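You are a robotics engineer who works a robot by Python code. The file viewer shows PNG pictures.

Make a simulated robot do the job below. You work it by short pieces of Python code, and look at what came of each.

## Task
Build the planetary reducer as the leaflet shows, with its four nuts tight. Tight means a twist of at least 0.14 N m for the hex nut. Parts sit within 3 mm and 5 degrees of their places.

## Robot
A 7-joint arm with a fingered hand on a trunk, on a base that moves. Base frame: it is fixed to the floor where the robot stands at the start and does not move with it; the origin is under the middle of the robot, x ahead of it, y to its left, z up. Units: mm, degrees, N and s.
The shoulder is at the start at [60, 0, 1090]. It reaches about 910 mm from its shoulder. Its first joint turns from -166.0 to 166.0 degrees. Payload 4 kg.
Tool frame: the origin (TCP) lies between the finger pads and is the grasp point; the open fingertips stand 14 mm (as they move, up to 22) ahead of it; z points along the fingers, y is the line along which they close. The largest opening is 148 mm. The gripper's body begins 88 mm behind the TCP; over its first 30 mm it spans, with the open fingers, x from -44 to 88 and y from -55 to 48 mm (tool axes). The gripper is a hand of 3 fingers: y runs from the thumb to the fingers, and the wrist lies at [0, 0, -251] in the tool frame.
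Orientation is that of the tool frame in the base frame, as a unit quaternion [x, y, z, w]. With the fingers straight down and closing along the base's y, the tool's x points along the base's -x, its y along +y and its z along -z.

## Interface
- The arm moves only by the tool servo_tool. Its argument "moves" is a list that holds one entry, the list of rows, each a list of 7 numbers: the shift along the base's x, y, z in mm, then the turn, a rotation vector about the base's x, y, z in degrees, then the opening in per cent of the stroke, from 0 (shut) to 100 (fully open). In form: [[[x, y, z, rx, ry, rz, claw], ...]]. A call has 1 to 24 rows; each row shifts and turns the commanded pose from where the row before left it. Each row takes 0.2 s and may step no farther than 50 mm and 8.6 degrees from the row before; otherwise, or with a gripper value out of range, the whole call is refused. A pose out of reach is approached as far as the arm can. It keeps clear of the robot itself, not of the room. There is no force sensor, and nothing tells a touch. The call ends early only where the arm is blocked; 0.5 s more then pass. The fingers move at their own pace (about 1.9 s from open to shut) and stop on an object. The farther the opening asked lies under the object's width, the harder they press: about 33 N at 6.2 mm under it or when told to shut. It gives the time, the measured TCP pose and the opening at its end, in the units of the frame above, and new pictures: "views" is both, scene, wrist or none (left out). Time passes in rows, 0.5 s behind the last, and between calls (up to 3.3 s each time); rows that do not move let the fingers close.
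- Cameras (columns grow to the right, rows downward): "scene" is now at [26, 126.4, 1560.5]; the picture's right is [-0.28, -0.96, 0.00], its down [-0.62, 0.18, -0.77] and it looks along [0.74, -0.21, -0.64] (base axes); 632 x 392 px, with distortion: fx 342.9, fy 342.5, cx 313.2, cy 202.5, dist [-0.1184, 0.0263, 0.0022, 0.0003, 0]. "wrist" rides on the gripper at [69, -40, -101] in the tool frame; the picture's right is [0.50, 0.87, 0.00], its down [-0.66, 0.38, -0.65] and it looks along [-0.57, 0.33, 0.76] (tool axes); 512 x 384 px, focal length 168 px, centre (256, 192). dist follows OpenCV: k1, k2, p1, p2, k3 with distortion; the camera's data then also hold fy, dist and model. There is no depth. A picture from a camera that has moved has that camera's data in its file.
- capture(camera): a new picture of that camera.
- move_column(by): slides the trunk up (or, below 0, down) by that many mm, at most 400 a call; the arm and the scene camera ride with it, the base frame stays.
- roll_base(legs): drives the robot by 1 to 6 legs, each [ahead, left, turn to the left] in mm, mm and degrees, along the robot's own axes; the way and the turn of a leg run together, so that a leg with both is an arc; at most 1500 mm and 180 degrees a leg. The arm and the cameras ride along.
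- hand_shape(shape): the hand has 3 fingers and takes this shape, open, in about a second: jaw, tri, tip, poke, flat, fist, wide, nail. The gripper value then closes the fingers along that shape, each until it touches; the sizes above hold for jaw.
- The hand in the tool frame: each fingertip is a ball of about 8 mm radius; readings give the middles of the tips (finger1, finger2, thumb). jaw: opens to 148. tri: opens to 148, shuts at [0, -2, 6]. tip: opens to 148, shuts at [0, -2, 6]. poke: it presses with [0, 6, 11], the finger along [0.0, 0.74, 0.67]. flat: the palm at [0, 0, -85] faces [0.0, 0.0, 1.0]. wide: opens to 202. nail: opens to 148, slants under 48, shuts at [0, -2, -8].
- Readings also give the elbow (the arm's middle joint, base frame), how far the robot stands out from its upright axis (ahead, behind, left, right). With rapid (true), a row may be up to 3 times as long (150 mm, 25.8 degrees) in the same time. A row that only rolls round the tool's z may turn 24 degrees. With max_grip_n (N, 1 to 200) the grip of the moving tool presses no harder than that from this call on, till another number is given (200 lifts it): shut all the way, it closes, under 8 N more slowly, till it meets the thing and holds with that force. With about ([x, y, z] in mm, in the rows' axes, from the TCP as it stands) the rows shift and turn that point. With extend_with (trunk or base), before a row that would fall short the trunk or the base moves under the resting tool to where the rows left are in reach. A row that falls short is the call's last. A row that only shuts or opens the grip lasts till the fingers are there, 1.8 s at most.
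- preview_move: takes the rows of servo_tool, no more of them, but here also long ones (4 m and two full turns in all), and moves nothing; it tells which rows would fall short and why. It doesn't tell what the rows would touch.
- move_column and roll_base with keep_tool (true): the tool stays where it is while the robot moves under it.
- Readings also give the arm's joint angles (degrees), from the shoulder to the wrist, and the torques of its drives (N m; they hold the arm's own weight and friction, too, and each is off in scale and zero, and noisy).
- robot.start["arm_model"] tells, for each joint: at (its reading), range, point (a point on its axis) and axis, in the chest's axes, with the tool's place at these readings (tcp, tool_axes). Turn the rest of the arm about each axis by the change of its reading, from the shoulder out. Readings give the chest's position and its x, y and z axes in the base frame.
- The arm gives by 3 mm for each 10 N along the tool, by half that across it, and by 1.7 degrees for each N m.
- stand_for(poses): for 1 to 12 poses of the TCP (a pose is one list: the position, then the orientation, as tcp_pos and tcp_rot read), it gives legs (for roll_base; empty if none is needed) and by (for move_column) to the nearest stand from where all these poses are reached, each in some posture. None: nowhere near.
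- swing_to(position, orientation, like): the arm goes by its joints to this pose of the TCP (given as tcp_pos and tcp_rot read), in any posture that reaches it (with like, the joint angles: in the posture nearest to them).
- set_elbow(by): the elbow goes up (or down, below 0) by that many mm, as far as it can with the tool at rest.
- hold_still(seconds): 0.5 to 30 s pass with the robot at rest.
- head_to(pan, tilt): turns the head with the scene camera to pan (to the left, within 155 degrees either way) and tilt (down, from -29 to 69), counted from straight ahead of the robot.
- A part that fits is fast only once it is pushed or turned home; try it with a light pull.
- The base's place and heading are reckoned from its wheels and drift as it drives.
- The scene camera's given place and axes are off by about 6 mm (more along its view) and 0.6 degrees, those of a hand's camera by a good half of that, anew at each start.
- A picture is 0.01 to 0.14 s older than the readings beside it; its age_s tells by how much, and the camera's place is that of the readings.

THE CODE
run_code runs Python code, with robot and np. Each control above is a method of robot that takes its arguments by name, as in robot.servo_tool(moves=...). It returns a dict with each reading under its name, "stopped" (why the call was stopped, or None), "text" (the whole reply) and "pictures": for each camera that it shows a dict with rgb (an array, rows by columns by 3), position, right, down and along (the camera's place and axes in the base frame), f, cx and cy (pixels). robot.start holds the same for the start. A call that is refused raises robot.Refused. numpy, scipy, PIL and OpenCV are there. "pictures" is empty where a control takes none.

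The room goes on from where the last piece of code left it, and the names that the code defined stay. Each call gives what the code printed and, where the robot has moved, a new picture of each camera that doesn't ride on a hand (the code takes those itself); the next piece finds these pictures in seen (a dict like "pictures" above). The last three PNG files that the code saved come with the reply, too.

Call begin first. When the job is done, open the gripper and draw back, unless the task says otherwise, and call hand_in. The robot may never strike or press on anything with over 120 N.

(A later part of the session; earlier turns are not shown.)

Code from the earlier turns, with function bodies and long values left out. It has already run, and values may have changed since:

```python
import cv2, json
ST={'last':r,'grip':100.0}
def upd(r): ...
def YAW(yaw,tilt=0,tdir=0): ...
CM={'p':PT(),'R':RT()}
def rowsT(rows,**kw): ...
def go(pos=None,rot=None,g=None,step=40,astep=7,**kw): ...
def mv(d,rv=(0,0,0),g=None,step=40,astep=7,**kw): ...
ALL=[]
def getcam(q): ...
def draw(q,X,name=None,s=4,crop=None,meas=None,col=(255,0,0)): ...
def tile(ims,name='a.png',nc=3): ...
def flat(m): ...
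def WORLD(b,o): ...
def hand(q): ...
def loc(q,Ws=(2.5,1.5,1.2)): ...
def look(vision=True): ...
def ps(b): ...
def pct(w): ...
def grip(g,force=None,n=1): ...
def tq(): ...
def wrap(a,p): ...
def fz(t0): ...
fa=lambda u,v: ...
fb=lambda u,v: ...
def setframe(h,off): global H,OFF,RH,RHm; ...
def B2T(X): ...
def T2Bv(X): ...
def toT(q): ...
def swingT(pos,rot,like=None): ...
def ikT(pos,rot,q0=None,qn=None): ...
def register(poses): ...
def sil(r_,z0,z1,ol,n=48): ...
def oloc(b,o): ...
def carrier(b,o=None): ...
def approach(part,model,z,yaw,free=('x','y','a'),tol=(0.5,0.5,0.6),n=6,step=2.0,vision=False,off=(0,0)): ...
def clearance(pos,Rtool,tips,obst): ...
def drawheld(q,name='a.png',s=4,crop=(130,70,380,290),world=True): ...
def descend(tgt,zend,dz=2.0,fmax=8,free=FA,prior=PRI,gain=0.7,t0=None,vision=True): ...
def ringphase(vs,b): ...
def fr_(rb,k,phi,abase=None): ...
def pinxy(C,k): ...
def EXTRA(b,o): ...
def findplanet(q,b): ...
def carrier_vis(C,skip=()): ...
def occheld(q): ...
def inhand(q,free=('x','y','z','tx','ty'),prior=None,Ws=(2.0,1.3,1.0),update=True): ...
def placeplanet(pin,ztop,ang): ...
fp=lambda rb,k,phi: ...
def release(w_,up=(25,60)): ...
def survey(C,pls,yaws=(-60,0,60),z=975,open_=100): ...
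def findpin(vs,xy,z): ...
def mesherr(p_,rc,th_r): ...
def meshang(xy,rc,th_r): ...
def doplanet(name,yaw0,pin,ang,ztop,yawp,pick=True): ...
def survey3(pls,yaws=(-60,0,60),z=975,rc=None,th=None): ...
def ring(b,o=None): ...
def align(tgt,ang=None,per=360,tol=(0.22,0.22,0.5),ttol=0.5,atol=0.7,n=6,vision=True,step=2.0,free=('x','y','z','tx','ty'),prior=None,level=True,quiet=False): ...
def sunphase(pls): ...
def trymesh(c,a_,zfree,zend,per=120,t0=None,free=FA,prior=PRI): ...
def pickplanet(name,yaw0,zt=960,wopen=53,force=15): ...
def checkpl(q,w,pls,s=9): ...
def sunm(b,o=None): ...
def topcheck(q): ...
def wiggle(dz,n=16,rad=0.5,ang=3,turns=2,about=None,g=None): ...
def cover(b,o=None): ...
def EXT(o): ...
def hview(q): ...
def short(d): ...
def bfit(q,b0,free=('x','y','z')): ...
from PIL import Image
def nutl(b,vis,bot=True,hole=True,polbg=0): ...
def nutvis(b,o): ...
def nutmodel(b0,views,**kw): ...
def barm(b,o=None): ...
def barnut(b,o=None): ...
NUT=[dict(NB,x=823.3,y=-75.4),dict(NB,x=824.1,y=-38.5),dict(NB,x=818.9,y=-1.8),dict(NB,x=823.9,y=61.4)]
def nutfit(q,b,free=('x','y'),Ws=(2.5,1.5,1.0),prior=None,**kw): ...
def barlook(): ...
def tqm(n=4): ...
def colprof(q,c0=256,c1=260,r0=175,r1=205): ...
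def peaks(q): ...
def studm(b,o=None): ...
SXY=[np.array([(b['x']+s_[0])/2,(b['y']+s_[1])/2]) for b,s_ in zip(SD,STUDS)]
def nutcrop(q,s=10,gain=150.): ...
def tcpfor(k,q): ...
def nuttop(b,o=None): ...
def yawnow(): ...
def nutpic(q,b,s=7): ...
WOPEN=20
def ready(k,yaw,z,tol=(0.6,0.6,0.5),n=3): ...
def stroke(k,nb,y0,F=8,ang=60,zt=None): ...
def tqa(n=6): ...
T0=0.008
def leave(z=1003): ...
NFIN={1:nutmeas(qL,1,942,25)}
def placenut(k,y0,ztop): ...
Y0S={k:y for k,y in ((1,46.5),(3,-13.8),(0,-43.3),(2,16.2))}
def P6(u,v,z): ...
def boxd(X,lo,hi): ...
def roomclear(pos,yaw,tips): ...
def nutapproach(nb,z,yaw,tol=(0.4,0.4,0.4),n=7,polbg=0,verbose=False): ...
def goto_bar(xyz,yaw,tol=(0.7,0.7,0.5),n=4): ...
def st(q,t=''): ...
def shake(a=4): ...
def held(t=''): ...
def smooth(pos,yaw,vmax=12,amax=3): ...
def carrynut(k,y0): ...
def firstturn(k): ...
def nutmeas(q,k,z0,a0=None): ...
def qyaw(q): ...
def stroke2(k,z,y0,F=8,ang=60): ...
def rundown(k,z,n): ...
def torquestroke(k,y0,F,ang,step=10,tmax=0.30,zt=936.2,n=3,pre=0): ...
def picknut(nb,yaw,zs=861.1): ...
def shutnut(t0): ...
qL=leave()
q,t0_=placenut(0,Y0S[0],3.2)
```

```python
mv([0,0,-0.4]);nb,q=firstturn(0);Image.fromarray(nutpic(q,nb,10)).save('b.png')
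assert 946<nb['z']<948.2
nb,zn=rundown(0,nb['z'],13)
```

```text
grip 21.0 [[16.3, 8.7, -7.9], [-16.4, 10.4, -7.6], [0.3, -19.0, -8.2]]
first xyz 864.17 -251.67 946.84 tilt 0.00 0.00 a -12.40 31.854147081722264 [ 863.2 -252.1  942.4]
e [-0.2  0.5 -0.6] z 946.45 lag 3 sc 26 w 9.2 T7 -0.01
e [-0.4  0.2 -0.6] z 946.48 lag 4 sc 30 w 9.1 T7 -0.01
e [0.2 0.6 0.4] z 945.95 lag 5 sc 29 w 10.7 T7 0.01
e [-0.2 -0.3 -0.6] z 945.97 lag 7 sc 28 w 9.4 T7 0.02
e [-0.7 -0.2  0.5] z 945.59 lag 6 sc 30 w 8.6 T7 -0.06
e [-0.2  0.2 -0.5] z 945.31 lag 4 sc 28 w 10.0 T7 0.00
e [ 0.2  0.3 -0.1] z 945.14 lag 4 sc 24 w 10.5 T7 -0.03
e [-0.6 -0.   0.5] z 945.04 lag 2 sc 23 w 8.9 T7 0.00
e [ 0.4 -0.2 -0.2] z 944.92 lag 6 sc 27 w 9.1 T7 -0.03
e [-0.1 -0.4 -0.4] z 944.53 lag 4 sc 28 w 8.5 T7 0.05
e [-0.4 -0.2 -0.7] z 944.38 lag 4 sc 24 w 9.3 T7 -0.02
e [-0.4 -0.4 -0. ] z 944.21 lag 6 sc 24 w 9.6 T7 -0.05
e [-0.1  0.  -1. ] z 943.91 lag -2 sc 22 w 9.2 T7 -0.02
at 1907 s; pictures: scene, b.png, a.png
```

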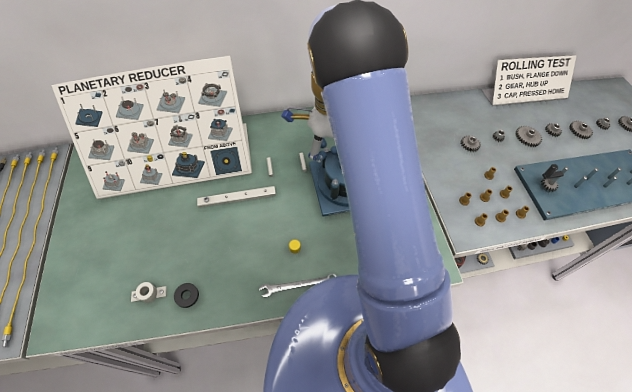

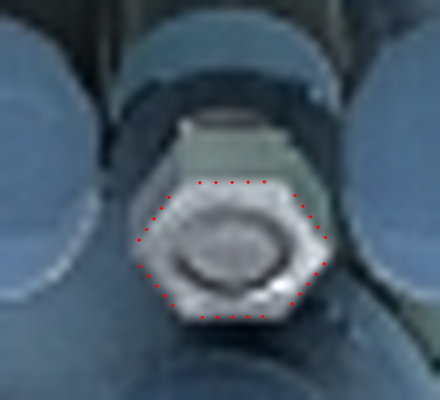

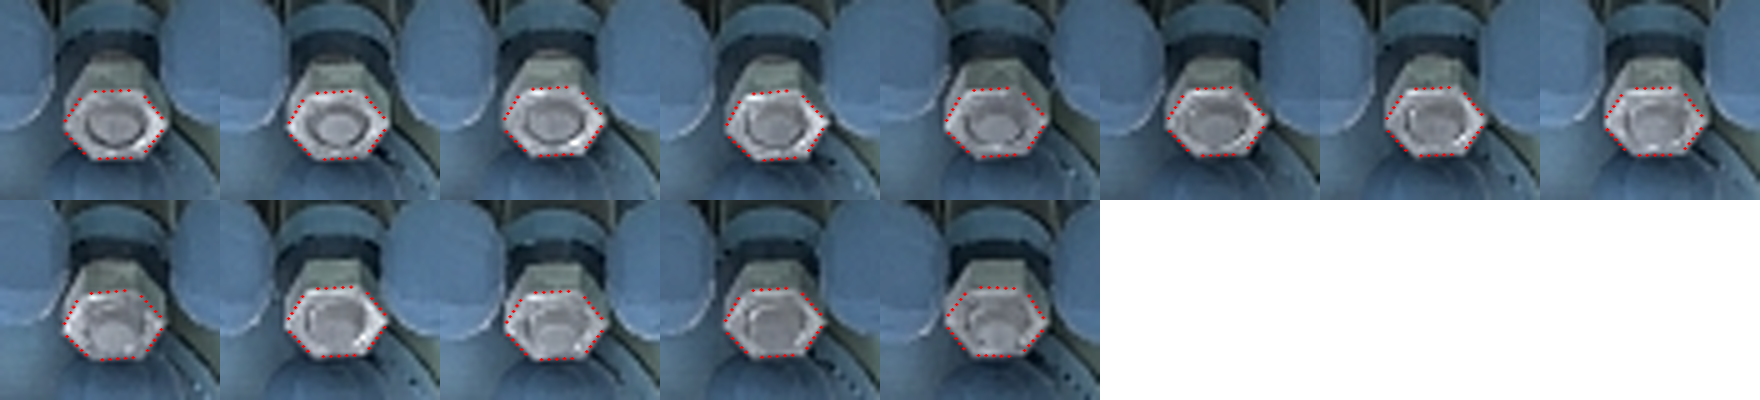

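```python
nb,zn=rundown(0,zn,12)
```

```text
e [-0.6 -0.2 -0.3] z 943.68 lag -1 sc 28 w 9.9 T7 0.00
e [-0.2 -0.4 -0.5] z 943.46 lag -1 sc 26 w 9.9 T7 0.03
e [ 0.6  0.5 -0.5] z 943.27 lag -0 sc 24 w 9.6 T7 -0.02
e [-0.2 -0.   0.1] z 943.30 lag -0 sc 24 w 9.4 T7 0.04
e [-0.3  0.1  0.8] z 942.73 lag 1 sc 28 w 9.0 T7 0.00
e [-0.4  0.4 -0.5] z 942.80 lag 2 sc 25 w 8.0 T7 -0.01
e [0.2 0.3 0.5] z 942.45 lag -1 sc 24 w 9.1 T7 -0.03
e [-0.   0.1  0.2] z 942.44 lag 1 sc 23 w 8.6 T7 0.01
e [-0.1  0.4 -0.1] z 942.02 lag 1 sc 25 w 9.2 T7 0.04
e [-0.4 -0.4  0.7] z 941.85 lag -1 sc 28 w 7.4 T7 -0.04
e [0.4 0.8 0.3] z 941.75 lag 1 sc 26 w 8.2 T7 0.08
e [-0.6  0.   0.1] z 941.75 lag 14 sc 28 w 7.9 T7 0.05
at 1985 s; pictures: scene, a.png
```

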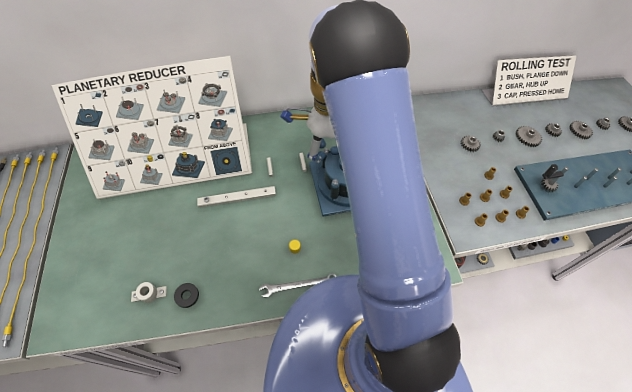

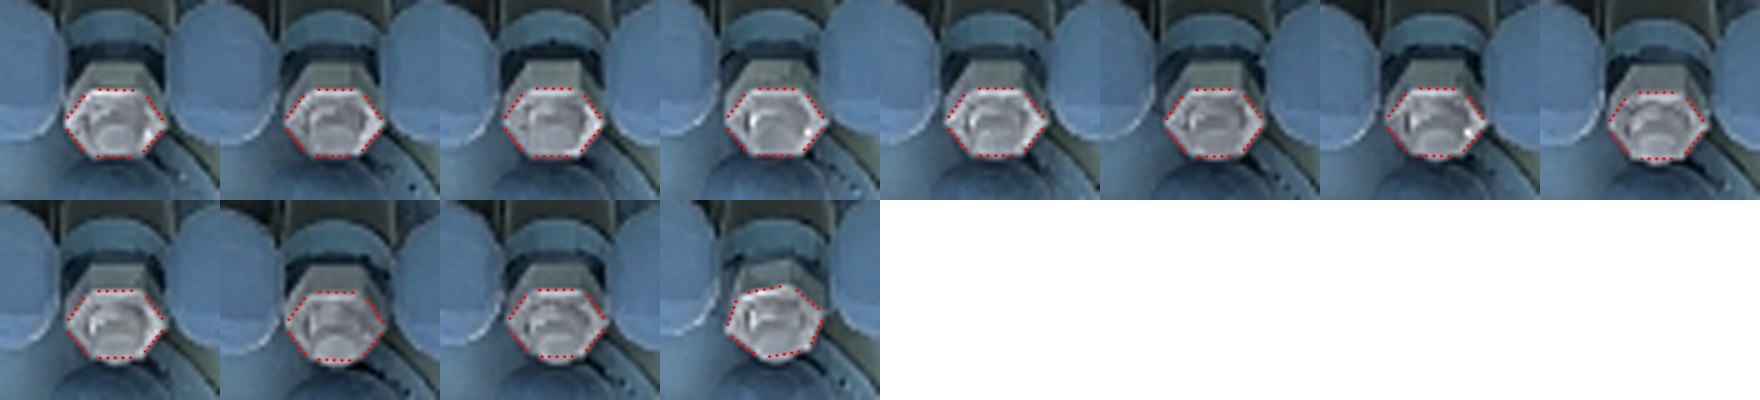

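```python
n1,tm=torquestroke(0,-88,200,16,step=4,tmax=0.34,zt=936.0)
```

```text
e [-0.3  0.2  0.4] z 941.52 flats at hand -1.6 sc 25 open T7 0.015
grip 9.1 [[9.2, 6.2, -9.1], [-10.1, 5.8, -7.9], [0.1, -12.0, -8.4]]
 closed T7 -0.013 F [-1. -1. -0.]
 yaw -92 T7 0.062 w 8.5 F [-0.  0.  0.] r [11. 12. 12.] z [-9.1 -7.9 -8.4]
 yaw -96 T7 0.029 w 7.6 F [-1. -2. -2.] r [12. 12. 11.] z [-7.6 -7.9 -9.2]
 yaw -100 T7 0.085 w 7.1 F [ 1. -4.  0.] r [12. 12. 11.] z [-7.6 -7.9 -9.2]
 yaw -104 T7 0.025 w 7.1 F [-1. -3. -1.] r [12. 12. 11.] z [-7.6 -7.9 -9.2]
 hand turned 16 nut turned 13.7 (mod 60) z 941.66 flats at 16.7 sc 26
at 1999 s; pictures: scene, a.png
```

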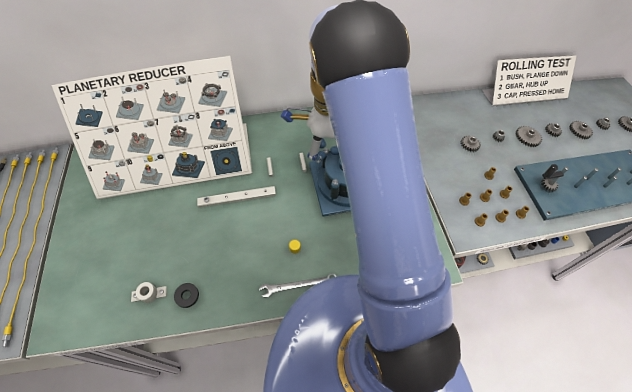

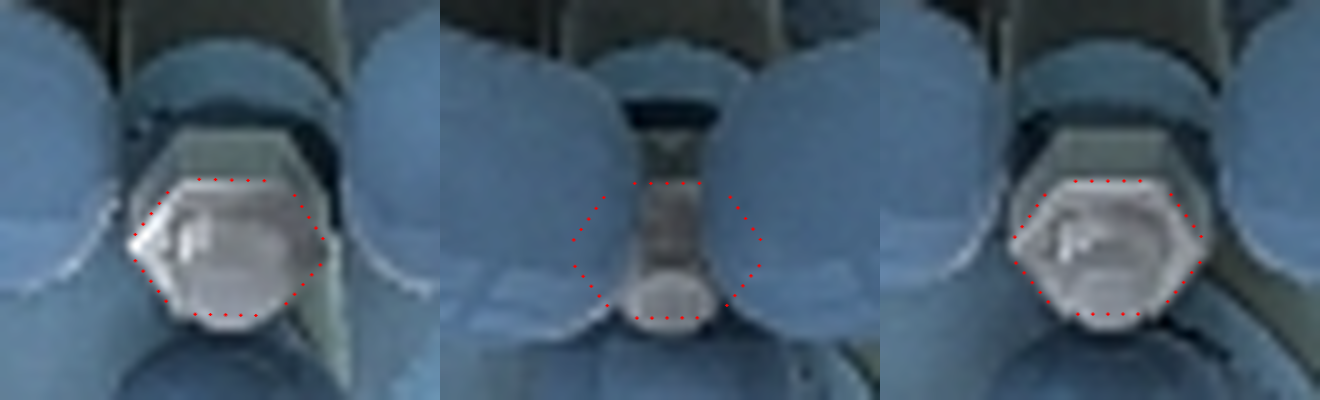

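```python
n1,tm=torquestroke(0,Y0S[0],200,60,step=7.5,tmax=0.33,zt=936.0)
```

```text
e [ 0.1 -0.2 -0.1] z 942.40 flats at hand +0.2 sc 25 open T7 0.015
grip 5.6 [[10.5, 5.7, -7.8], [-11.3, 6.2, -7.9], [0.0, -10.6, -8.0]]
 closed T7 -0.028 F [-1.  0.  1.]
 yaw -51 T7 0.025 w 5.1 F [-0.  4.  0.] r [12. 13. 11.] z [-7.8 -7.9 -8. ]
 yaw -58 T7 0.029 w 5.0 F [0. 1. 2.] r [11. 12. 11.] z [-7.5 -8.  -8. ]
 yaw -66 T7 -0.068 w 2.9 F [1. 3. 6.] r [7. 9. 8.] z [-10.1  -8.5 -10.1]
 yaw -73 T7 0.012 w 2.0 F [0. 3. 8.] r [ 9. 10.  8.] z [-9.8 -7.8 -9.6]
 yaw -81 T7 0.039 w 1.4 F [4. 0. 9.] r [8. 9. 8.] z [-7.6 -8.1 -9.6]
 yaw -88 T7 0.042 w 0.7 F [4. 3. 9.] r [9. 9. 8.] z [-8.3 -8.1 -8. ]
 yaw -96 T7 0.055 w 0.7 F [2. 1. 8.] r [9. 8. 8.] z [-8.  -7.5 -8. ]
 yaw -103 T7 0.075 w 0.0 F [ 3.  2. 11.] r [8. 9. 8.] z [-8.8 -6.6 -8. ]
 hand turned 60.0 nut turned 23.4 (mod 60) z 941.64 flats at 53.4 sc 22
at 2021 s; pictures: scene, a.png
```

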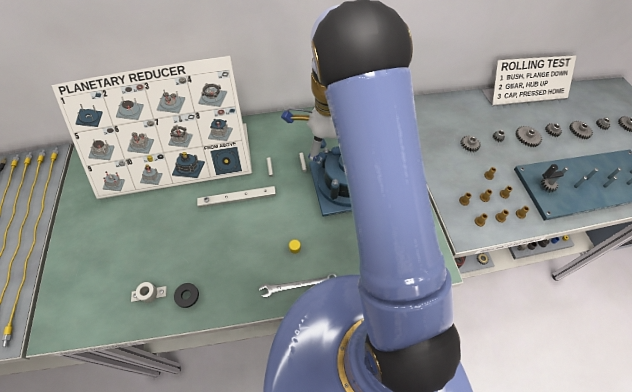

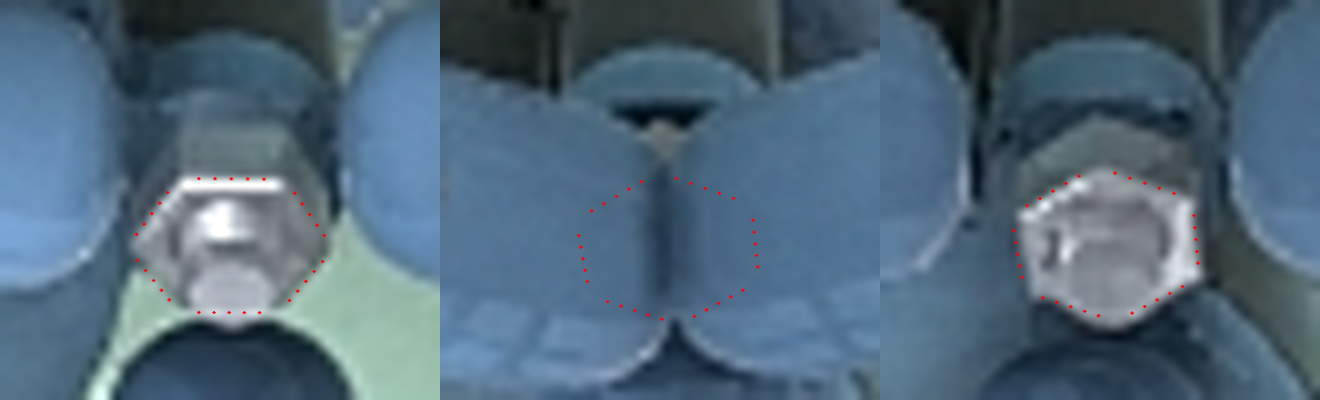

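```python
n1,tm=torquestroke(0,-66,20,37,step=6.2,tmax=0.3,zt=935.9)
```

```text
e [-0.3  0.1 -0.4] z 942.30 flats at hand -0.3 sc 28 open T7 0.012
grip 4.5 [[9.8, 6.0, -7.5], [-9.4, 6.1, -6.4], [0.0, -10.4, -8.2]]
 closed T7 0.047 F [-0. -0.  1.]
 yaw -72 T7 0.015 w 4.7 F [0. 0. 5.] r [10. 10. 10.] z [-7.6 -8.4 -7.4]
 yaw -78 T7 0.032 w 3.8 F [-0.  1.  8.] r [10.  9.  9.] z [-8.6 -8.6 -9.7]
 yaw -85 T7 -0.005 w 3.3 F [ 0. -1.  9.] r [9. 9. 9.] z [-9.2 -7.6 -9.7]
 yaw -91 T7 0.022 w 3.0 F [-0. -1.  8.] r [9. 9. 9.] z [-8.7 -7.6 -9.7]
 yaw -97 T7 0.015 w 2.9 F [1. 1. 7.] r [ 9. 10.  9.] z [-7.8 -8.  -9.7]
 yaw -103 T7 0.069 w 2.9 F [2. 1. 8.] r [ 9.  9. 10.] z [-8.4 -8.5 -9.3]
 hand turned 37.0 nut turned 9.7 (mod 60) z 941.75 flats at 44.0 sc 21
at 2039 s; pictures: scene, a.png
```

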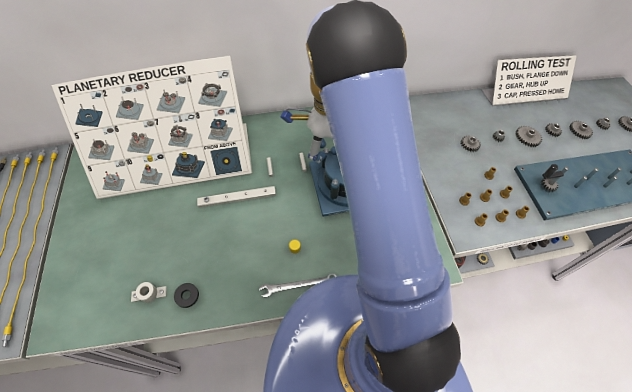

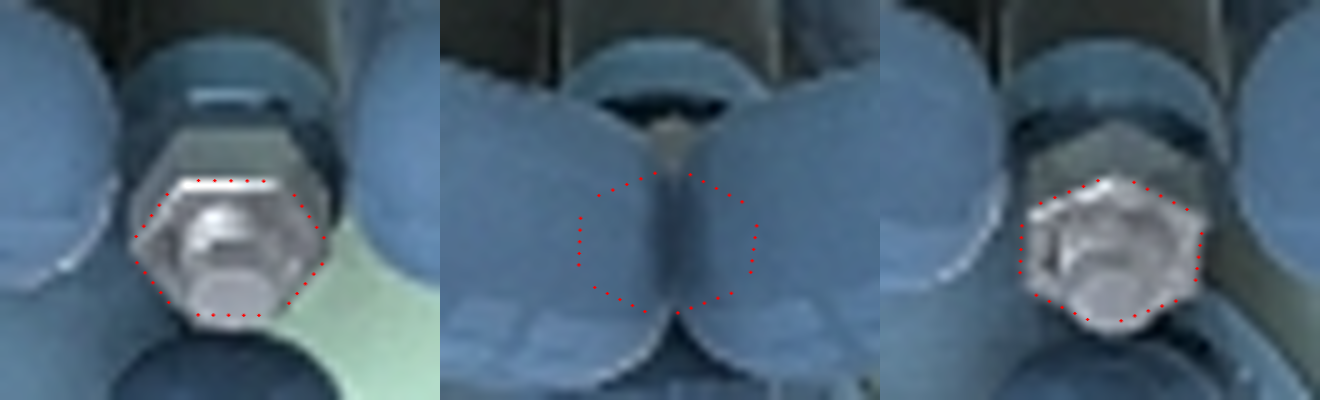

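```python
def torquestroke(k,y0,F,ang,step=10,tmax=0.30,zt=936.0,n=3,press=2.5):
    q,e=ready(k,y0,zt+0.6,tol=(0.5,0.5,0.5));n0=nutmeas(q,k,942);T=tqa(3);t0=T.mean(0);print('e',e.round(1),'z %.2f flats at hand %+.1f'%(n0['z'],wrap(n0['a']+30-y0,60)),'sc %.0f'%n0['sc'],'open T7 %.3f'%(t0[6]-T0))
    for i in range(6):
        e=(SXY[k]-CM['p'][:2])*0.4
        mv([e[0],e[1],-0.6]);q=look();f=fz(t0);print('  z %.2f Fz %.1f'%(CM['p'][2],f[2]),(CM['p'][:2]-SXY[k]).round(1))
        if f[2]>press or CM['p'][2]<934.4: break
    r=grip(0,F,2);T=tqa(2);print(' closed T7 %.3f'%(T[:,6].mean()-T0),'F',fz(t0)[:3].round(0))
    y=y0;tmx=0;yend=y0-ang
    while y>yend+0.5:
        d=min(step,y-yend);r=mv([0,0,0],[0,0,-d],astep=5);y-=d
        T=np.vstack([tqa(n-1),r['joint torques']]);t7=T[:,6].mean()-T0;tips=np.array(ST['last']['fingertips']);tmx=max(tmx,t7)
        print(' yaw %.0f T7 %.3f w %.1f'%(y,t7,r['gripper_width']),'F',fz(t0)[:3].round(0),'r',np.hypot(tips[:,0],tips[:,1]).round(0),'z',tips[:,2])
        if t7>tmax or (tmx>0.17 and t7<0.7*tmx) or np.hypot(tips[:,0],tips[:,1]).mean()<9.8: break
    qd_=look()
    rowsT([[0,0,0,0,0,0,pct(WOPEN)]],max_grip_n=200);mv([0,0,1.5])
    q2=look();d=y0-y;n1=nutmeas(q2,k,942);print(' hand turned',d,'nut turned %.1f (mod 60)'%((n0['a']-n1['a']+10)%60-10),'z %.2f flats at %.1f'%(n1['z'],(n1['a']+30)%60),'sc %.0f'%n1['sc'])
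    tile([nutpic(q,n0,10),nutpic(qd_,n1,10),nutpic(q2,n1,10)],'a.png',3)
    return n1,tmx
n1,tm=torquestroke(0,-76,14,27,step=5.4,tmax=0.3)
```

```text
e [ 1.1  0.6 -0.5] z 941.88 flats at hand +0.8 sc 26 open T7 0.022
  z 937.03 Fz -0.1 [-0.7  0.5]
  z 935.79 Fz -0.1 [-0.8 -0.1]
  z 935.50 Fz 0.3 [-0.7 -0. ]
  z 934.60 Fz -0.4 [ 0.4 -0.4]
  z 934.12 Fz 1.4 [ 0.4 -0.4]
grip 9.3 [[11.2, 7.0, -6.4], [-13.5, 6.7, -7.9], [0.5, -11.1, -8.2]]
 closed T7 0.017 F [-0.  0. -1.]
 yaw -81 T7 0.002 w 6.2 F [1. 0. 9.] r [10. 12.  9.] z [-10.1 -10.4  -8.2]
 yaw -87 T7 0.062 w 4.1 F [3. 1. 7.] r [10. 10.  9.] z [ -8.8 -11.   -7.3]
 hand turned 10.800000000000011 nut turned 8.9 (mod 60) z 941.78 flats at 35.9 sc 25
at 2053 s; pictures: scene, a.png
```

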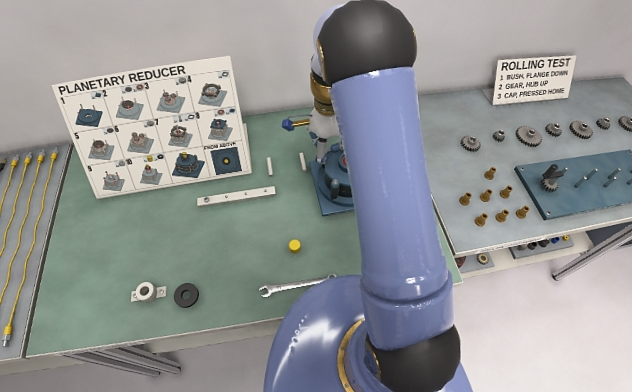

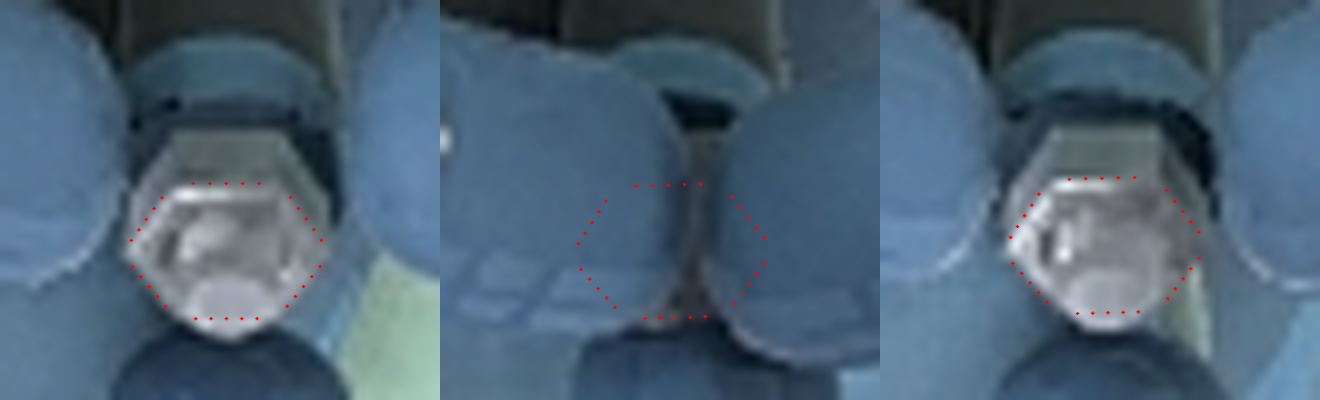

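```python
def torquestroke(k,y0,F,ang,step=10,tmax=0.30,zt=936.2,n=3):
    q,e=ready(k,y0,zt,tol=(0.45,0.45,0.35),n=5);n0=nutmeas(q,k,942);T=tqa(2);t0=T.mean(0);print('e',e.round(1),'z %.2f flats at hand %+.1f'%(n0['z'],wrap(n0['a']+30-y0,60)),'sc %.0f'%n0['sc'],'open T7 %.3f'%(t0[6]-T0))
    r=grip(0,F,2);print(' closed T7 %.3f'%(tq()[6]-T0),'F',fz(t0)[:3].round(0))
    y=y0;tmx=0;yend=y0-ang
    while y>yend+0.5:
        d=min(step,y-yend);r=mv([0,0,0],[0,0,-d],astep=5);y-=d
        T=np.vstack([tqa(n-1),r['joint torques']]);t7=T[:,6].mean()-T0;tips=np.array(ST['last']['fingertips']);tmx=max(tmx,t7)
        print(' yaw %.0f T7 %.3f w %.1f'%(y,t7,r['gripper_width']),'F',fz(t0)[:3].round(0),'r',np.hypot(tips[:,0],tips[:,1]).round(0),'z',tips[:,2])
        if t7>tmax or (tmx>0.17 and t7<0.7*tmx) or np.hypot(tips[:,0],tips[:,1]).mean()<9.8: break
    qd_=look()
    rowsT([[0,0,0,0,0,0,pct(WOPEN)]],max_grip_n=200)
    q2=look();d=y0-y;n1=nutmeas(q2,k,942);print(' hand turned',d,'nut turned %.1f (mod 60)'%((n0['a']-n1['a']+10)%60-10),'z %.2f flats at %.1f'%(n1['z'],(n1['a']+30)%60),'sc %.0f'%n1['sc'])
    tile([nutpic(q,n0,10),nutpic(qd_,n1,10),nutpic(q2,n1,10)],'a.png',3)
    return n1,tmx
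n1,tm=torquestroke(0,-84,8,19.5,step=6.5)
if tm<0.1: n1,tm=torquestroke(0,-43.3,8,60,step=10)
```

```text
e [-0.9 -0.   0.5] z 942.09 flats at hand -3.1 sc 21 open T7 -0.008
grip 4.2 [[9.0, 5.3, -6.8], [-9.7, 5.8, -7.5], [0.0, -11.5, -7.9]]
 closed T7 -0.018 F [1. 0. 7.]
 yaw -90 T7 0.012 w 4.5 F [2. 1. 6.] r [10. 13. 10.] z [-8.6 -8.5 -8.1]
 yaw -97 T7 0.022 w 5.1 F [ 0.  1. 10.] r [ 7. 11.  9.] z [-8.8 -9.4 -8.8]
 hand turned 13.0 nut turned 6.8 (mod 60) z 941.81 flats at 26.1 sc 19
e [ 0.4 -0.4 -0.3] z 942.01 flats at hand +14.3 sc 23 open T7 0.007
grip 5.1 [[9.2, 5.0, -8.2], [-10.0, 5.9, -7.2], [0.3, -10.6, -8.1]]
 closed T7 0.012 F [-0. -0.  6.]
 yaw -53 T7 0.032 w 5.0 F [-1. -1.  5.] r [ 9. 10.  9.] z [-9.5 -8.9 -8.2]
 hand turned 10.0 nut turned 4.2 (mod 60) z 942.37 flats at 26.8 sc 23
at 2073 s; pictures: scene, a.png
```

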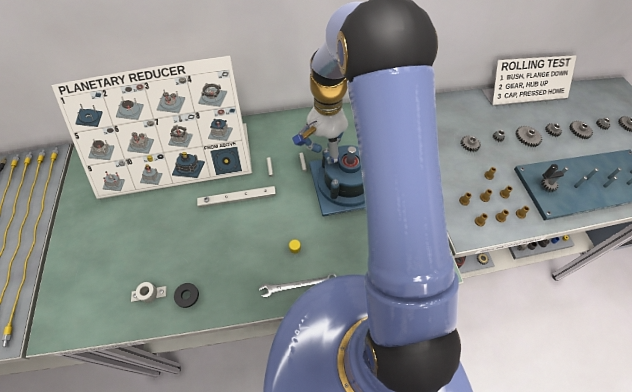

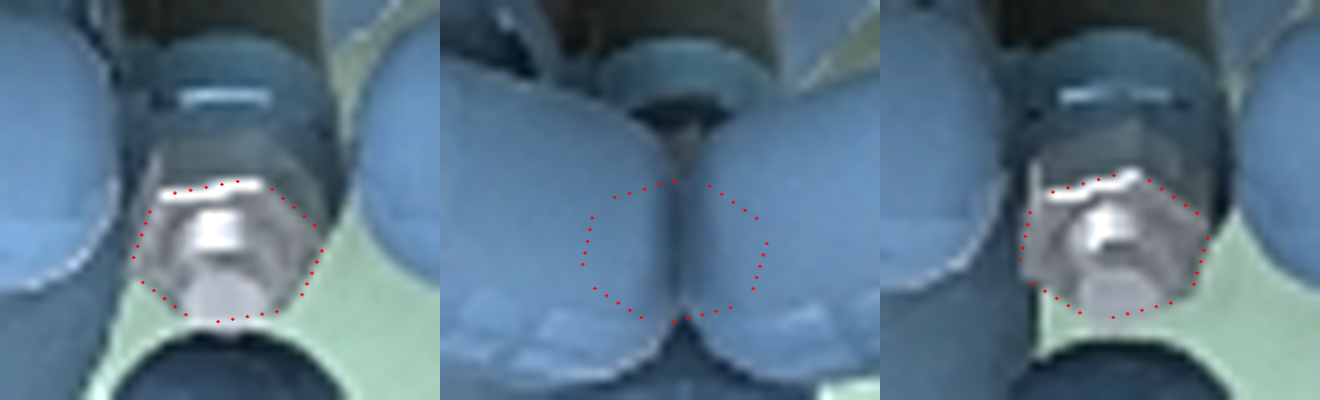

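```python
def torquestroke2(k,y0,F,ang,step=10,tmax=0.30,zt=935.8,n=3,dn=2.0,F0=3):
    q,e=ready(k,y0,zt,tol=(0.5,0.5,0.35),n=5);n0=nutmeas(q,k,942);T=tqa(2);t0=T.mean(0);print('e',e.round(1),'z %.2f flats at hand %+.1f'%(n0['z'],wrap(n0['a']+30-y0,60)),'sc %.0f'%n0['sc'],'open T7 %.3f'%(t0[6]-T0))
    r=grip(0,F0,2);print(' closed T7 %.3f'%(tq()[6]-T0),'F',fz(t0)[:3].round(0))
    mv([0,0,-dn],step=1);qc_=look();print(' down z %.2f'%CM['p'][2],'F',fz(t0)[:3].round(0),qc_['r']['fingertips'],qc_['r']['gripper_width'])
    r=grip(0,F,2);print(' squeezed T7 %.3f'%(tq()[6]-T0),'F',fz(t0)[:3].round(0))
    y=y0;tmx=0;yend=y0-ang
    while y>yend+0.5:
        d=min(step,y-yend);r=mv([0,0,0],[0,0,-d],astep=5);y-=d
        T=np.vstack([tqa(n-1),r['joint torques']]);t7=T[:,6].mean()-T0;tips=np.array(ST['last']['fingertips']);tmx=max(tmx,t7)
        print(' yaw %.0f T7 %.3f w %.1f'%(y,t7,r['gripper_width']),'F',fz(t0)[:3].round(0),'r',np.hypot(tips[:,0],tips[:,1]).round(0),'z',tips[:,2])
        if t7>tmax or (tmx>0.17 and t7<0.7*tmx) or np.hypot(tips[:,0],tips[:,1]).mean()<9.8: break
    qd_=look()
    rowsT([[0,0,dn,0,0,0,pct(WOPEN)],[0,0,0,0,0,0,pct(WOPEN)]],max_grip_n=200)
    q2=look();d=y0-y;n1=nutmeas(q2,k,942);print(' hand turned',d,'nut turned %.1f (mod 60)'%((n0['a']-n1['a']+10)%60-10),'z %.2f flats at %.1f'%(n1['z'],(n1['a']+30)%60),'sc %.0f'%n1['sc'],'tcp z %.1f'%CM['p'][2])
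    tile([nutpic(q,n0,10),nutpic(qc_,n0,10),nutpic(qd_,n1,10),nutpic(q2,n1,10)],'a.png',4)
    return n1,tmx
n1,tm=torquestroke2(0,-90,10,14,step=4.7)
```

```text
e [ 0.1  0.  -0. ] z 941.77 flats at hand +1.1 sc 16 open T7 -0.018
grip 6.0 [[11.0, 5.9, -7.7], [-9.7, 6.6, -7.5], [0.0, -10.2, -8.4]]
 closed T7 0.062 F [-0.  1.  4.]
 down z 935.69 F [-2.  1.  5.] [[10.3, 6.3, -7.4], [-9.7, 6.6, -7.5], [0.4, -11.6, -8.5]] 6.1
grip 5.5 [[10.4, 4.2, -8.3], [-9.7, 4.7, -9.2], [-0.1, -9.8, -8.3]]
 squeezed T7 0.002 F [-3.  1. 10.]
 yaw -95 T7 0.075 w 6.1 F [-3.  2. 14.] r [10.  9. 10.] z [-8.4 -9.8 -8.8]
 yaw -99 T7 0.025 w 6.0 F [-3.  1. 13.] r [10. 10. 10.] z [ -8.7 -10.5  -8.3]
 yaw -104 T7 0.005 w 6.3 F [-3.  4. 13.] r [ 9. 10.  8.] z [ -9.6  -9.9 -10.1]
 hand turned 14.0 nut turned 2.5 (mod 60) z 941.69 flats at 28.6 sc 4 tcp z 936.9
at 2085 s; pictures: scene, a.png
```

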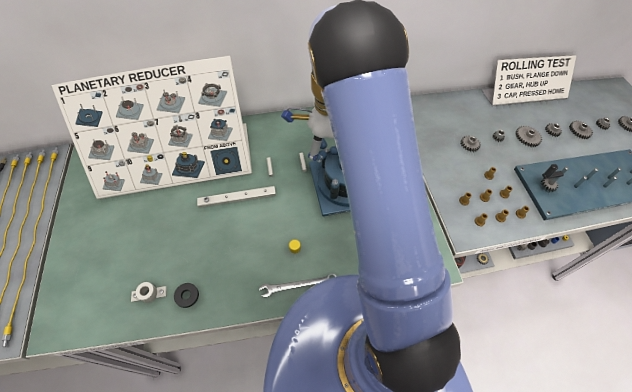

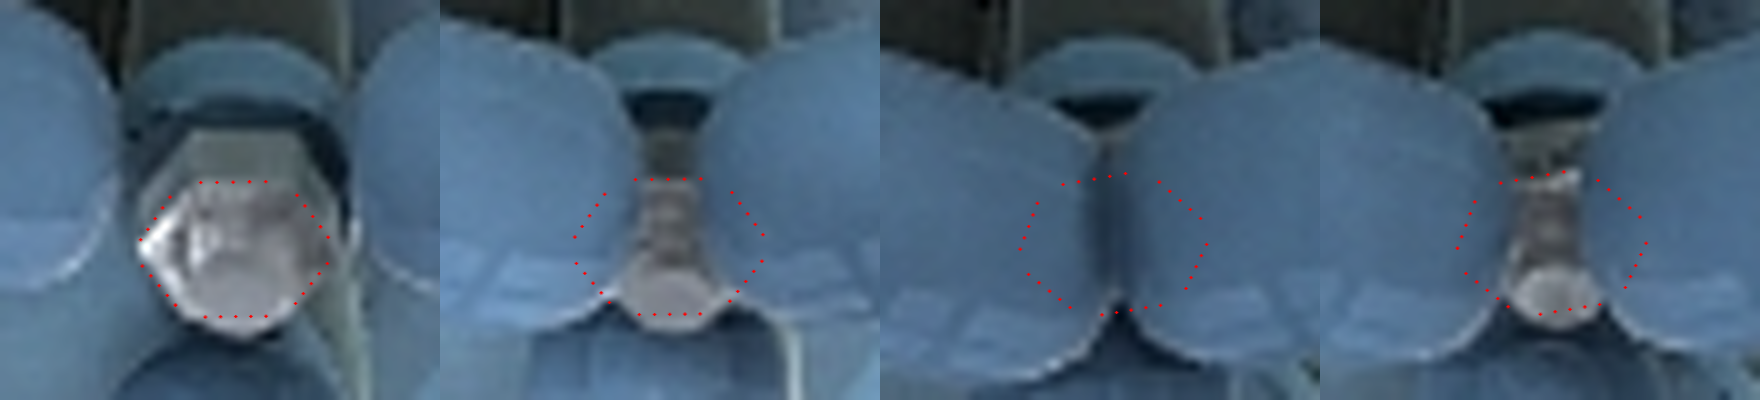

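```python
rowsT([[0,0,0,0,0,0,pct(WOPEN)]]);mv([0,0,3]);q=look();print(q['r']['fingertips'],q['r']['gripper_width'],CM['p'])
old=[q_ for q_ in ALL if q_['cam']=='wrist' and 1975<q_['r']['clock']<1986 and abs(qyaw(q_)+103.3)<3][-1];print(old['r']['fingertips'],old['r']['clock'],hand(old)[0])
tile([cv2.resize(q_['rgb'][100:300,100:420],None,fx=5,fy=5,interpolation=cv2.INTER_CUBIC) for q_ in (old,q)],'a.png',1)
```

```text
[[16.4, 9.0, -8.2], [-16.7, 8.8, -8.4], [-0.1, -18.3, -8.0]] 20.8 [ 863.79 -251.56  938.78]
[[15.5, 8.8, -8.1], [-15.9, 9.3, -7.9], [0.1, -18.9, -8.1]] 1985.1 [ 864.63 -250.4   935.77]
at 2086 s; pictures: scene, a.png
```

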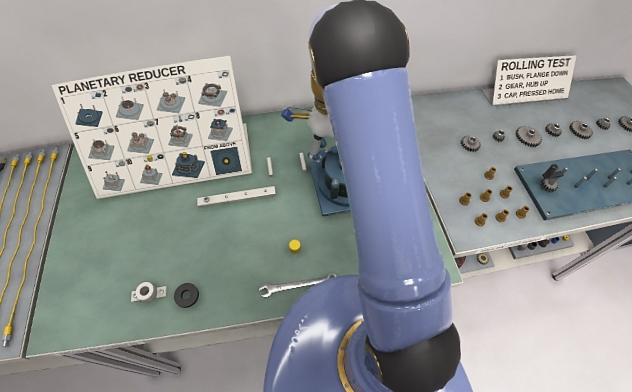

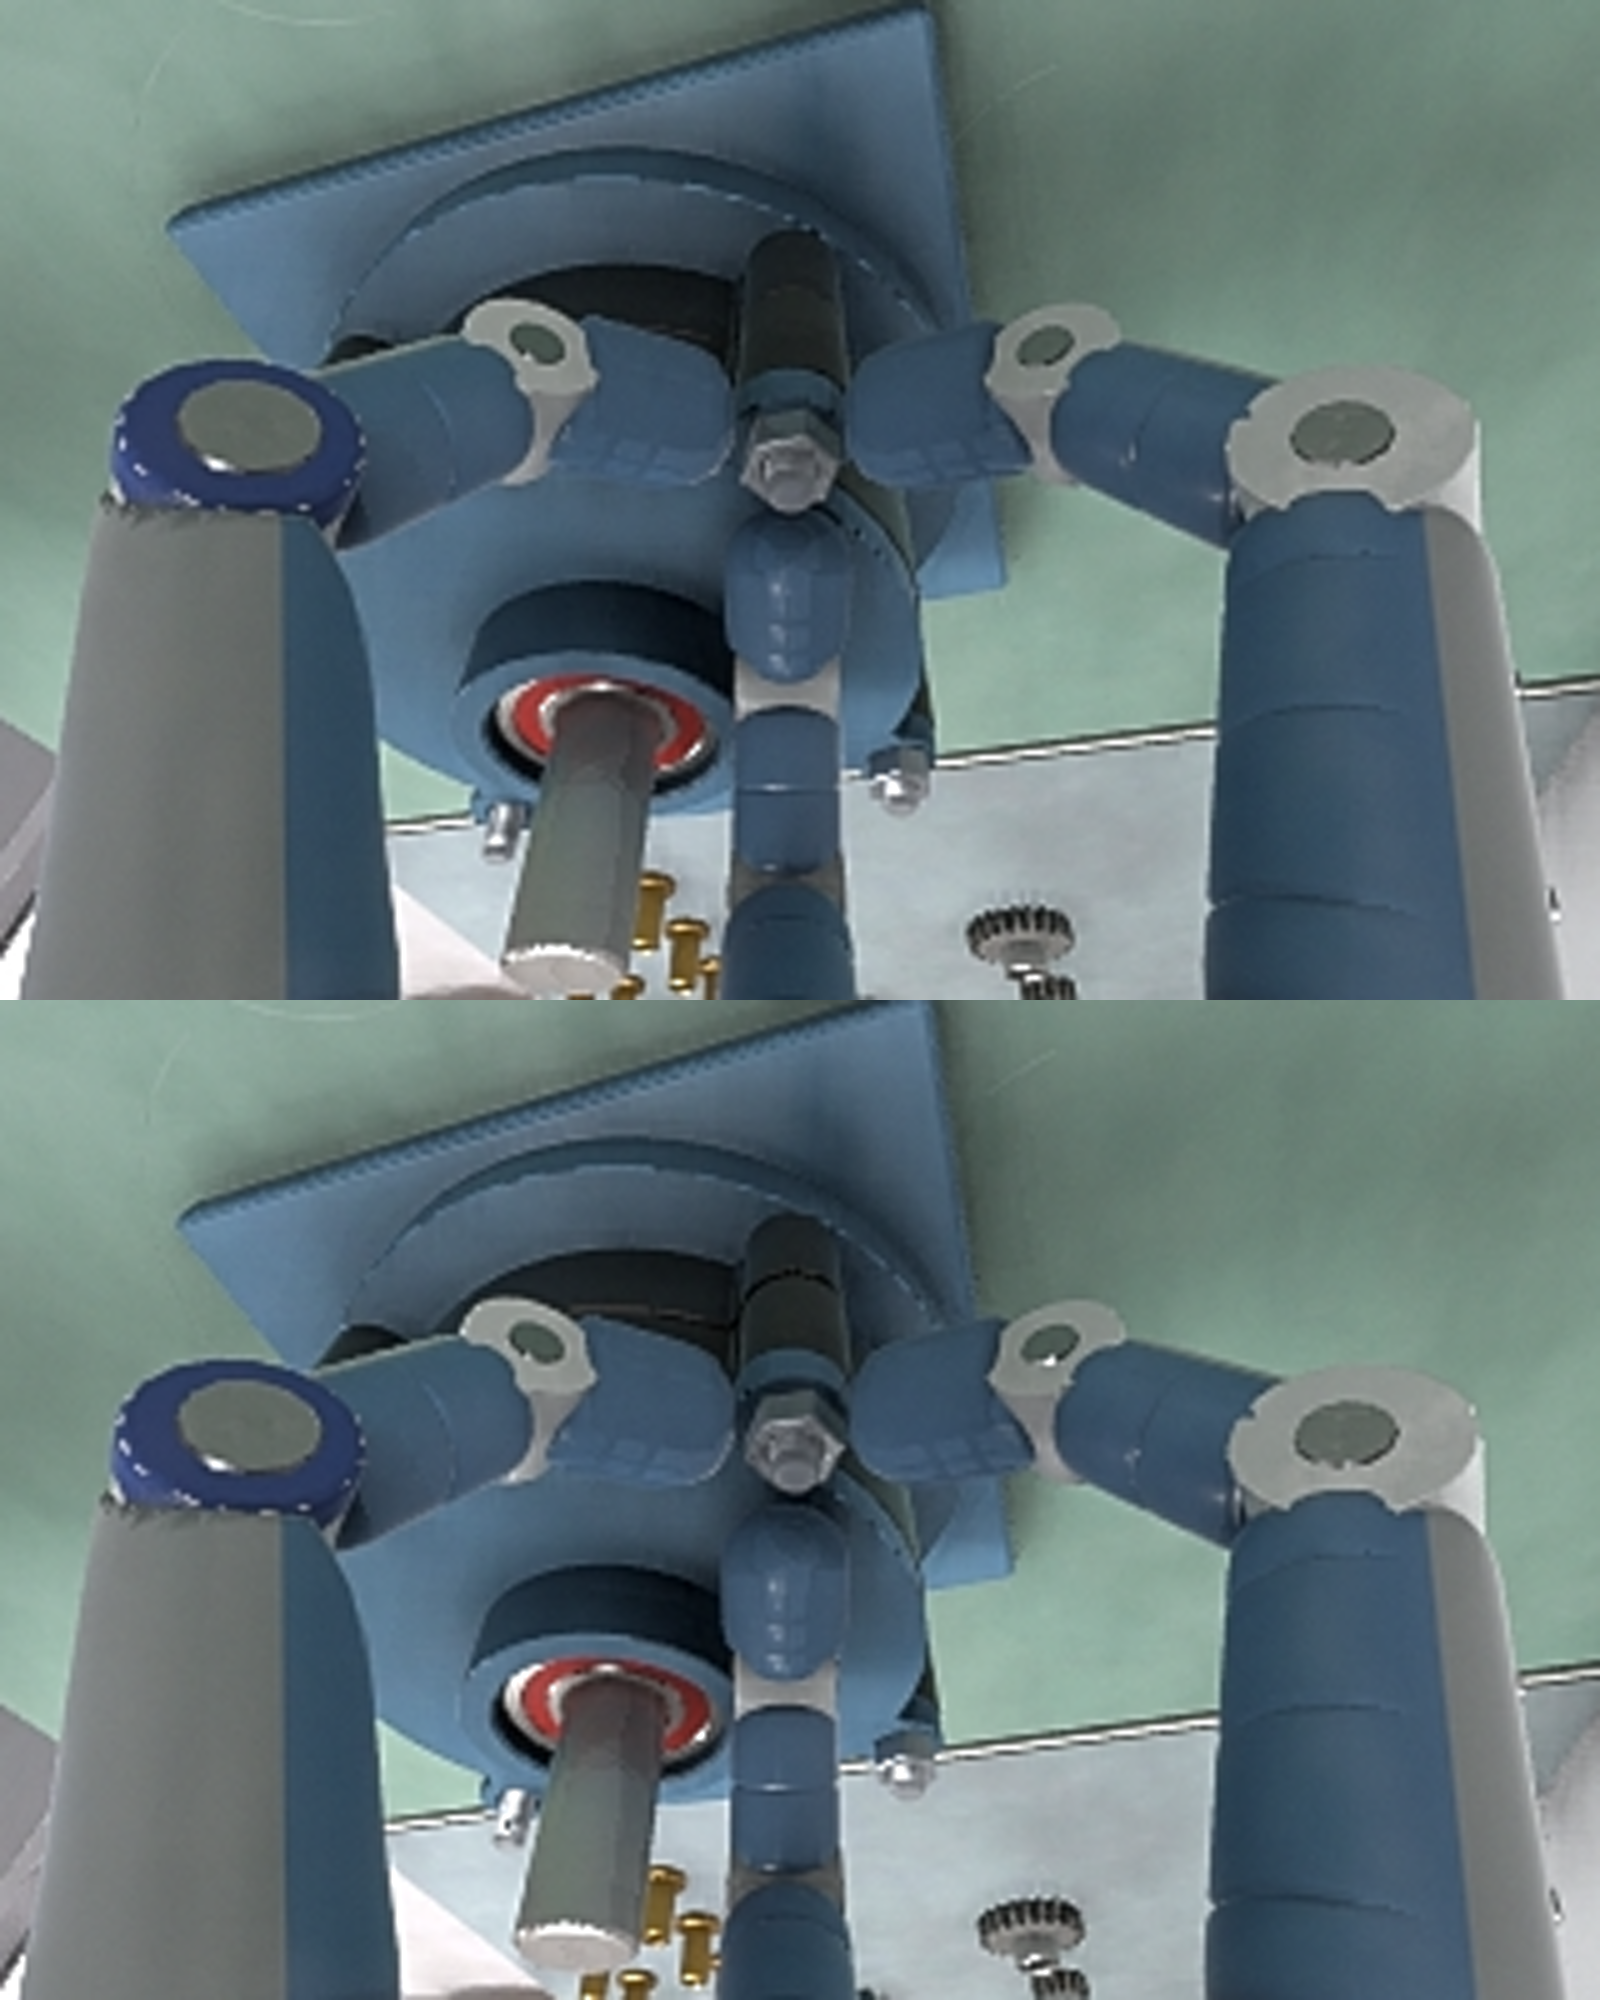

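```python
n1,tm=torquestroke(0,-90,12,14,step=4.7,zt=937.8)
```

```text
e [-0.6  0.4 -0.5] z 941.65 flats at hand +4.0 sc 17 open T7 0.012
grip 5.3 [[8.4, 4.3, -8.5], [-8.7, 5.2, -8.6], [1.0, -9.2, -8.5]]
 closed T7 0.002 F [ 1. -1.  3.]
 yaw -95 T7 0.009 w 4.7 F [ 2. -0.  4.] r [9. 9. 9.] z [-8.5 -8.9 -8.5]
 hand turned 4.700000000000003 nut turned 1.5 (mod 60) z 941.73 flats at 32.5 sc 15
at 2094 s; pictures: scene, a.png
```

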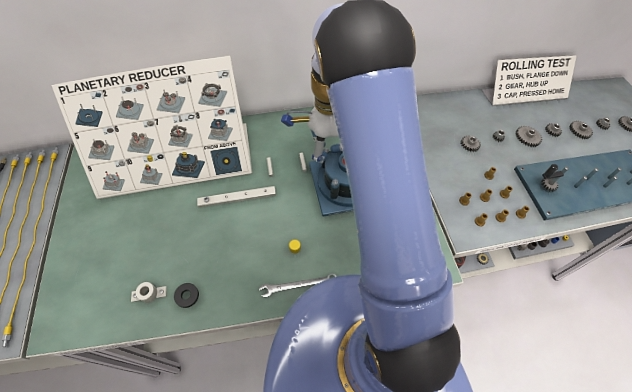

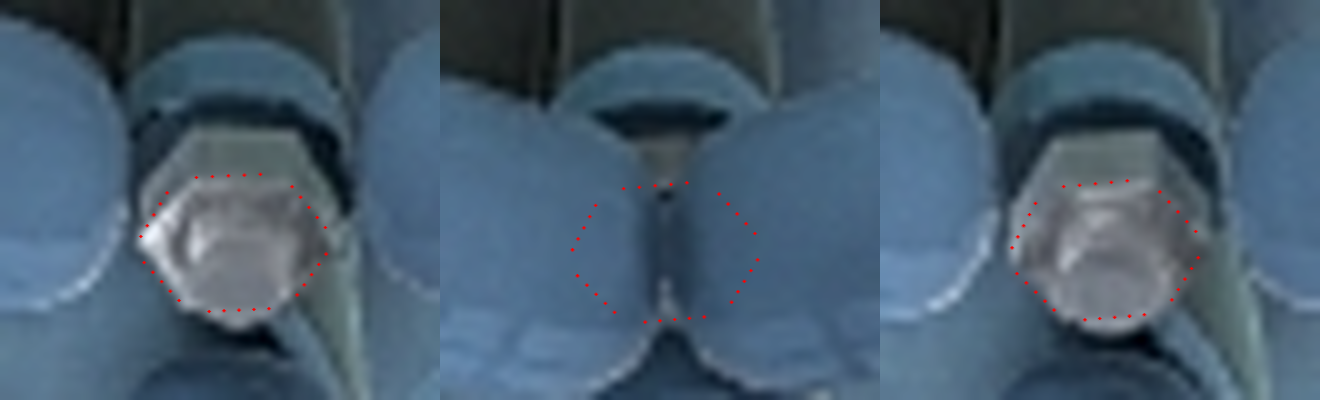

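```python
qL=leave()
go([790,-220,1030],YAW(20),step=20,astep=8)
upd(robot.hand_shape(shape='nail'));ST['grip']=100;grip(pct(WOPEN),200,3)
go([*SXY[1],1000],YAW(46.5),step=15);go([*SXY[1],955],YAW(46.5),step=10);q=look()
go([*SXY[1],945],YAW(46.5),step=4);q=look()
n1,tm=torquestroke(1,48,22,18,step=6,tmax=0.31,zt=936.3)
```

```text
grip 19.7 [[15.1, 9.2, -7.6], [-15.9, 8.6, -8.7], [-0.4, -18.2, -7.9]]
e [ 0.9 -0.4 -0.4] z 942.25 flats at hand +22.3 sc 25 open T7 0.027
grip 7.2 [[7.1, 4.8, -10.7], [-7.7, 5.4, -9.4], [-0.1, -9.3, -10.1]]
 closed T7 -0.008 F [ 1. -1.  7.]
 yaw 42 T7 0.049 w 6.7 F [ 2.  1. 10.] r [9. 9. 9.] z [ -9.7  -9.4 -10.1]
Traceback (most recent call last):
  File "code46", line 48, in look
    if vision: loc(q)
               ~~~^^^
  File "code46", line 44, in loc
    bundle([q],WORLD,BP,[],Ws=Ws,verbose=False,sp=0.45,sr=0.05);q['occ']=None
    ~~~~~~^^^^^^^^^^^^^^^^^^^^^^^^^^^^^^^^^^^^^^^^^^^^^^^^^^^^^
  File "code29", line 43, in bundle
    r=f(X,cam);w2=w/(1+(r/max(0.35,W/4))**2)/se**2*0.4
  File "code29", line 42, in <lambda>
    f=lambda X,c:np.sum((pj(q,X,c)-m)*n,1)
                         ~~~~~~~~~^~
ValueError: operands could not be broadcast together with shapes (388,2) (418,2)
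at 2116 s; pictures: scene
```

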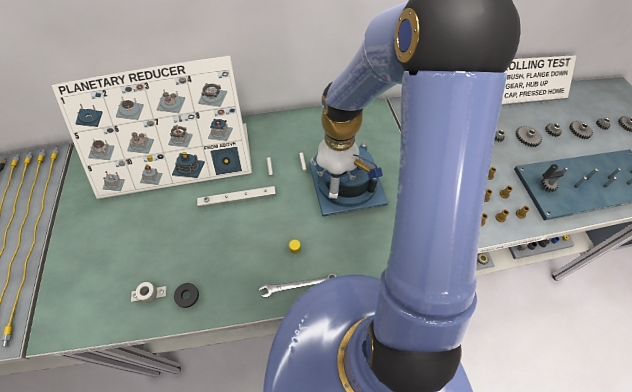

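```python
rowsT([[0,0,0,0,0,0,pct(WOPEN)]],max_grip_n=200)
_loc=loc
def loc(q,Ws=(2.5,1.5,1.2)):
    global WORLD
    W0=WORLD;o0=getcam(q)[0].copy();WORLD=lambda b,o=None:W0(b,o0)
    try: return _loc(q,Ws)
    finally: WORLD=W0
q=look()
pre=[q_ for q_ in ALL if q_['cam']=='wrist' and 2100<q_['r']['clock']<2116 and q_['r']['gripper_width']>17 and 'fit' in q_][-1]
old=[q_ for q_ in ALL if q_['cam']=='wrist' and 1406<q_['r']['clock']<1426 and q_['r']['gripper_width']>17 and 'fit' in q_]
ims=[]
for q_ in (old[1],old[-1],pre,q):
    b=nutmeas(q_,1,942);print(q_['r']['clock'],'yaw %.1f'%qyaw(q_),'flats %.1f z %.2f sc %.0f'%((b['a']+30)%60,b['z'],b['sc']));ims.append(nutpic(q_,b,10))
tile(ims,'a.png',4)
```

```text
1407.4 yaw 46.6 flats 54.7 z 941.93 sc 28
1424.9 yaw 26.3 flats 56.3 z 941.96 sc 24
2110.7 yaw 48.2 flats 10.3 z 942.25 sc 25
2116.4 yaw 42.0 flats 14.3 z 942.15 sc 22
at 2117 s; pictures: scene, a.png
```

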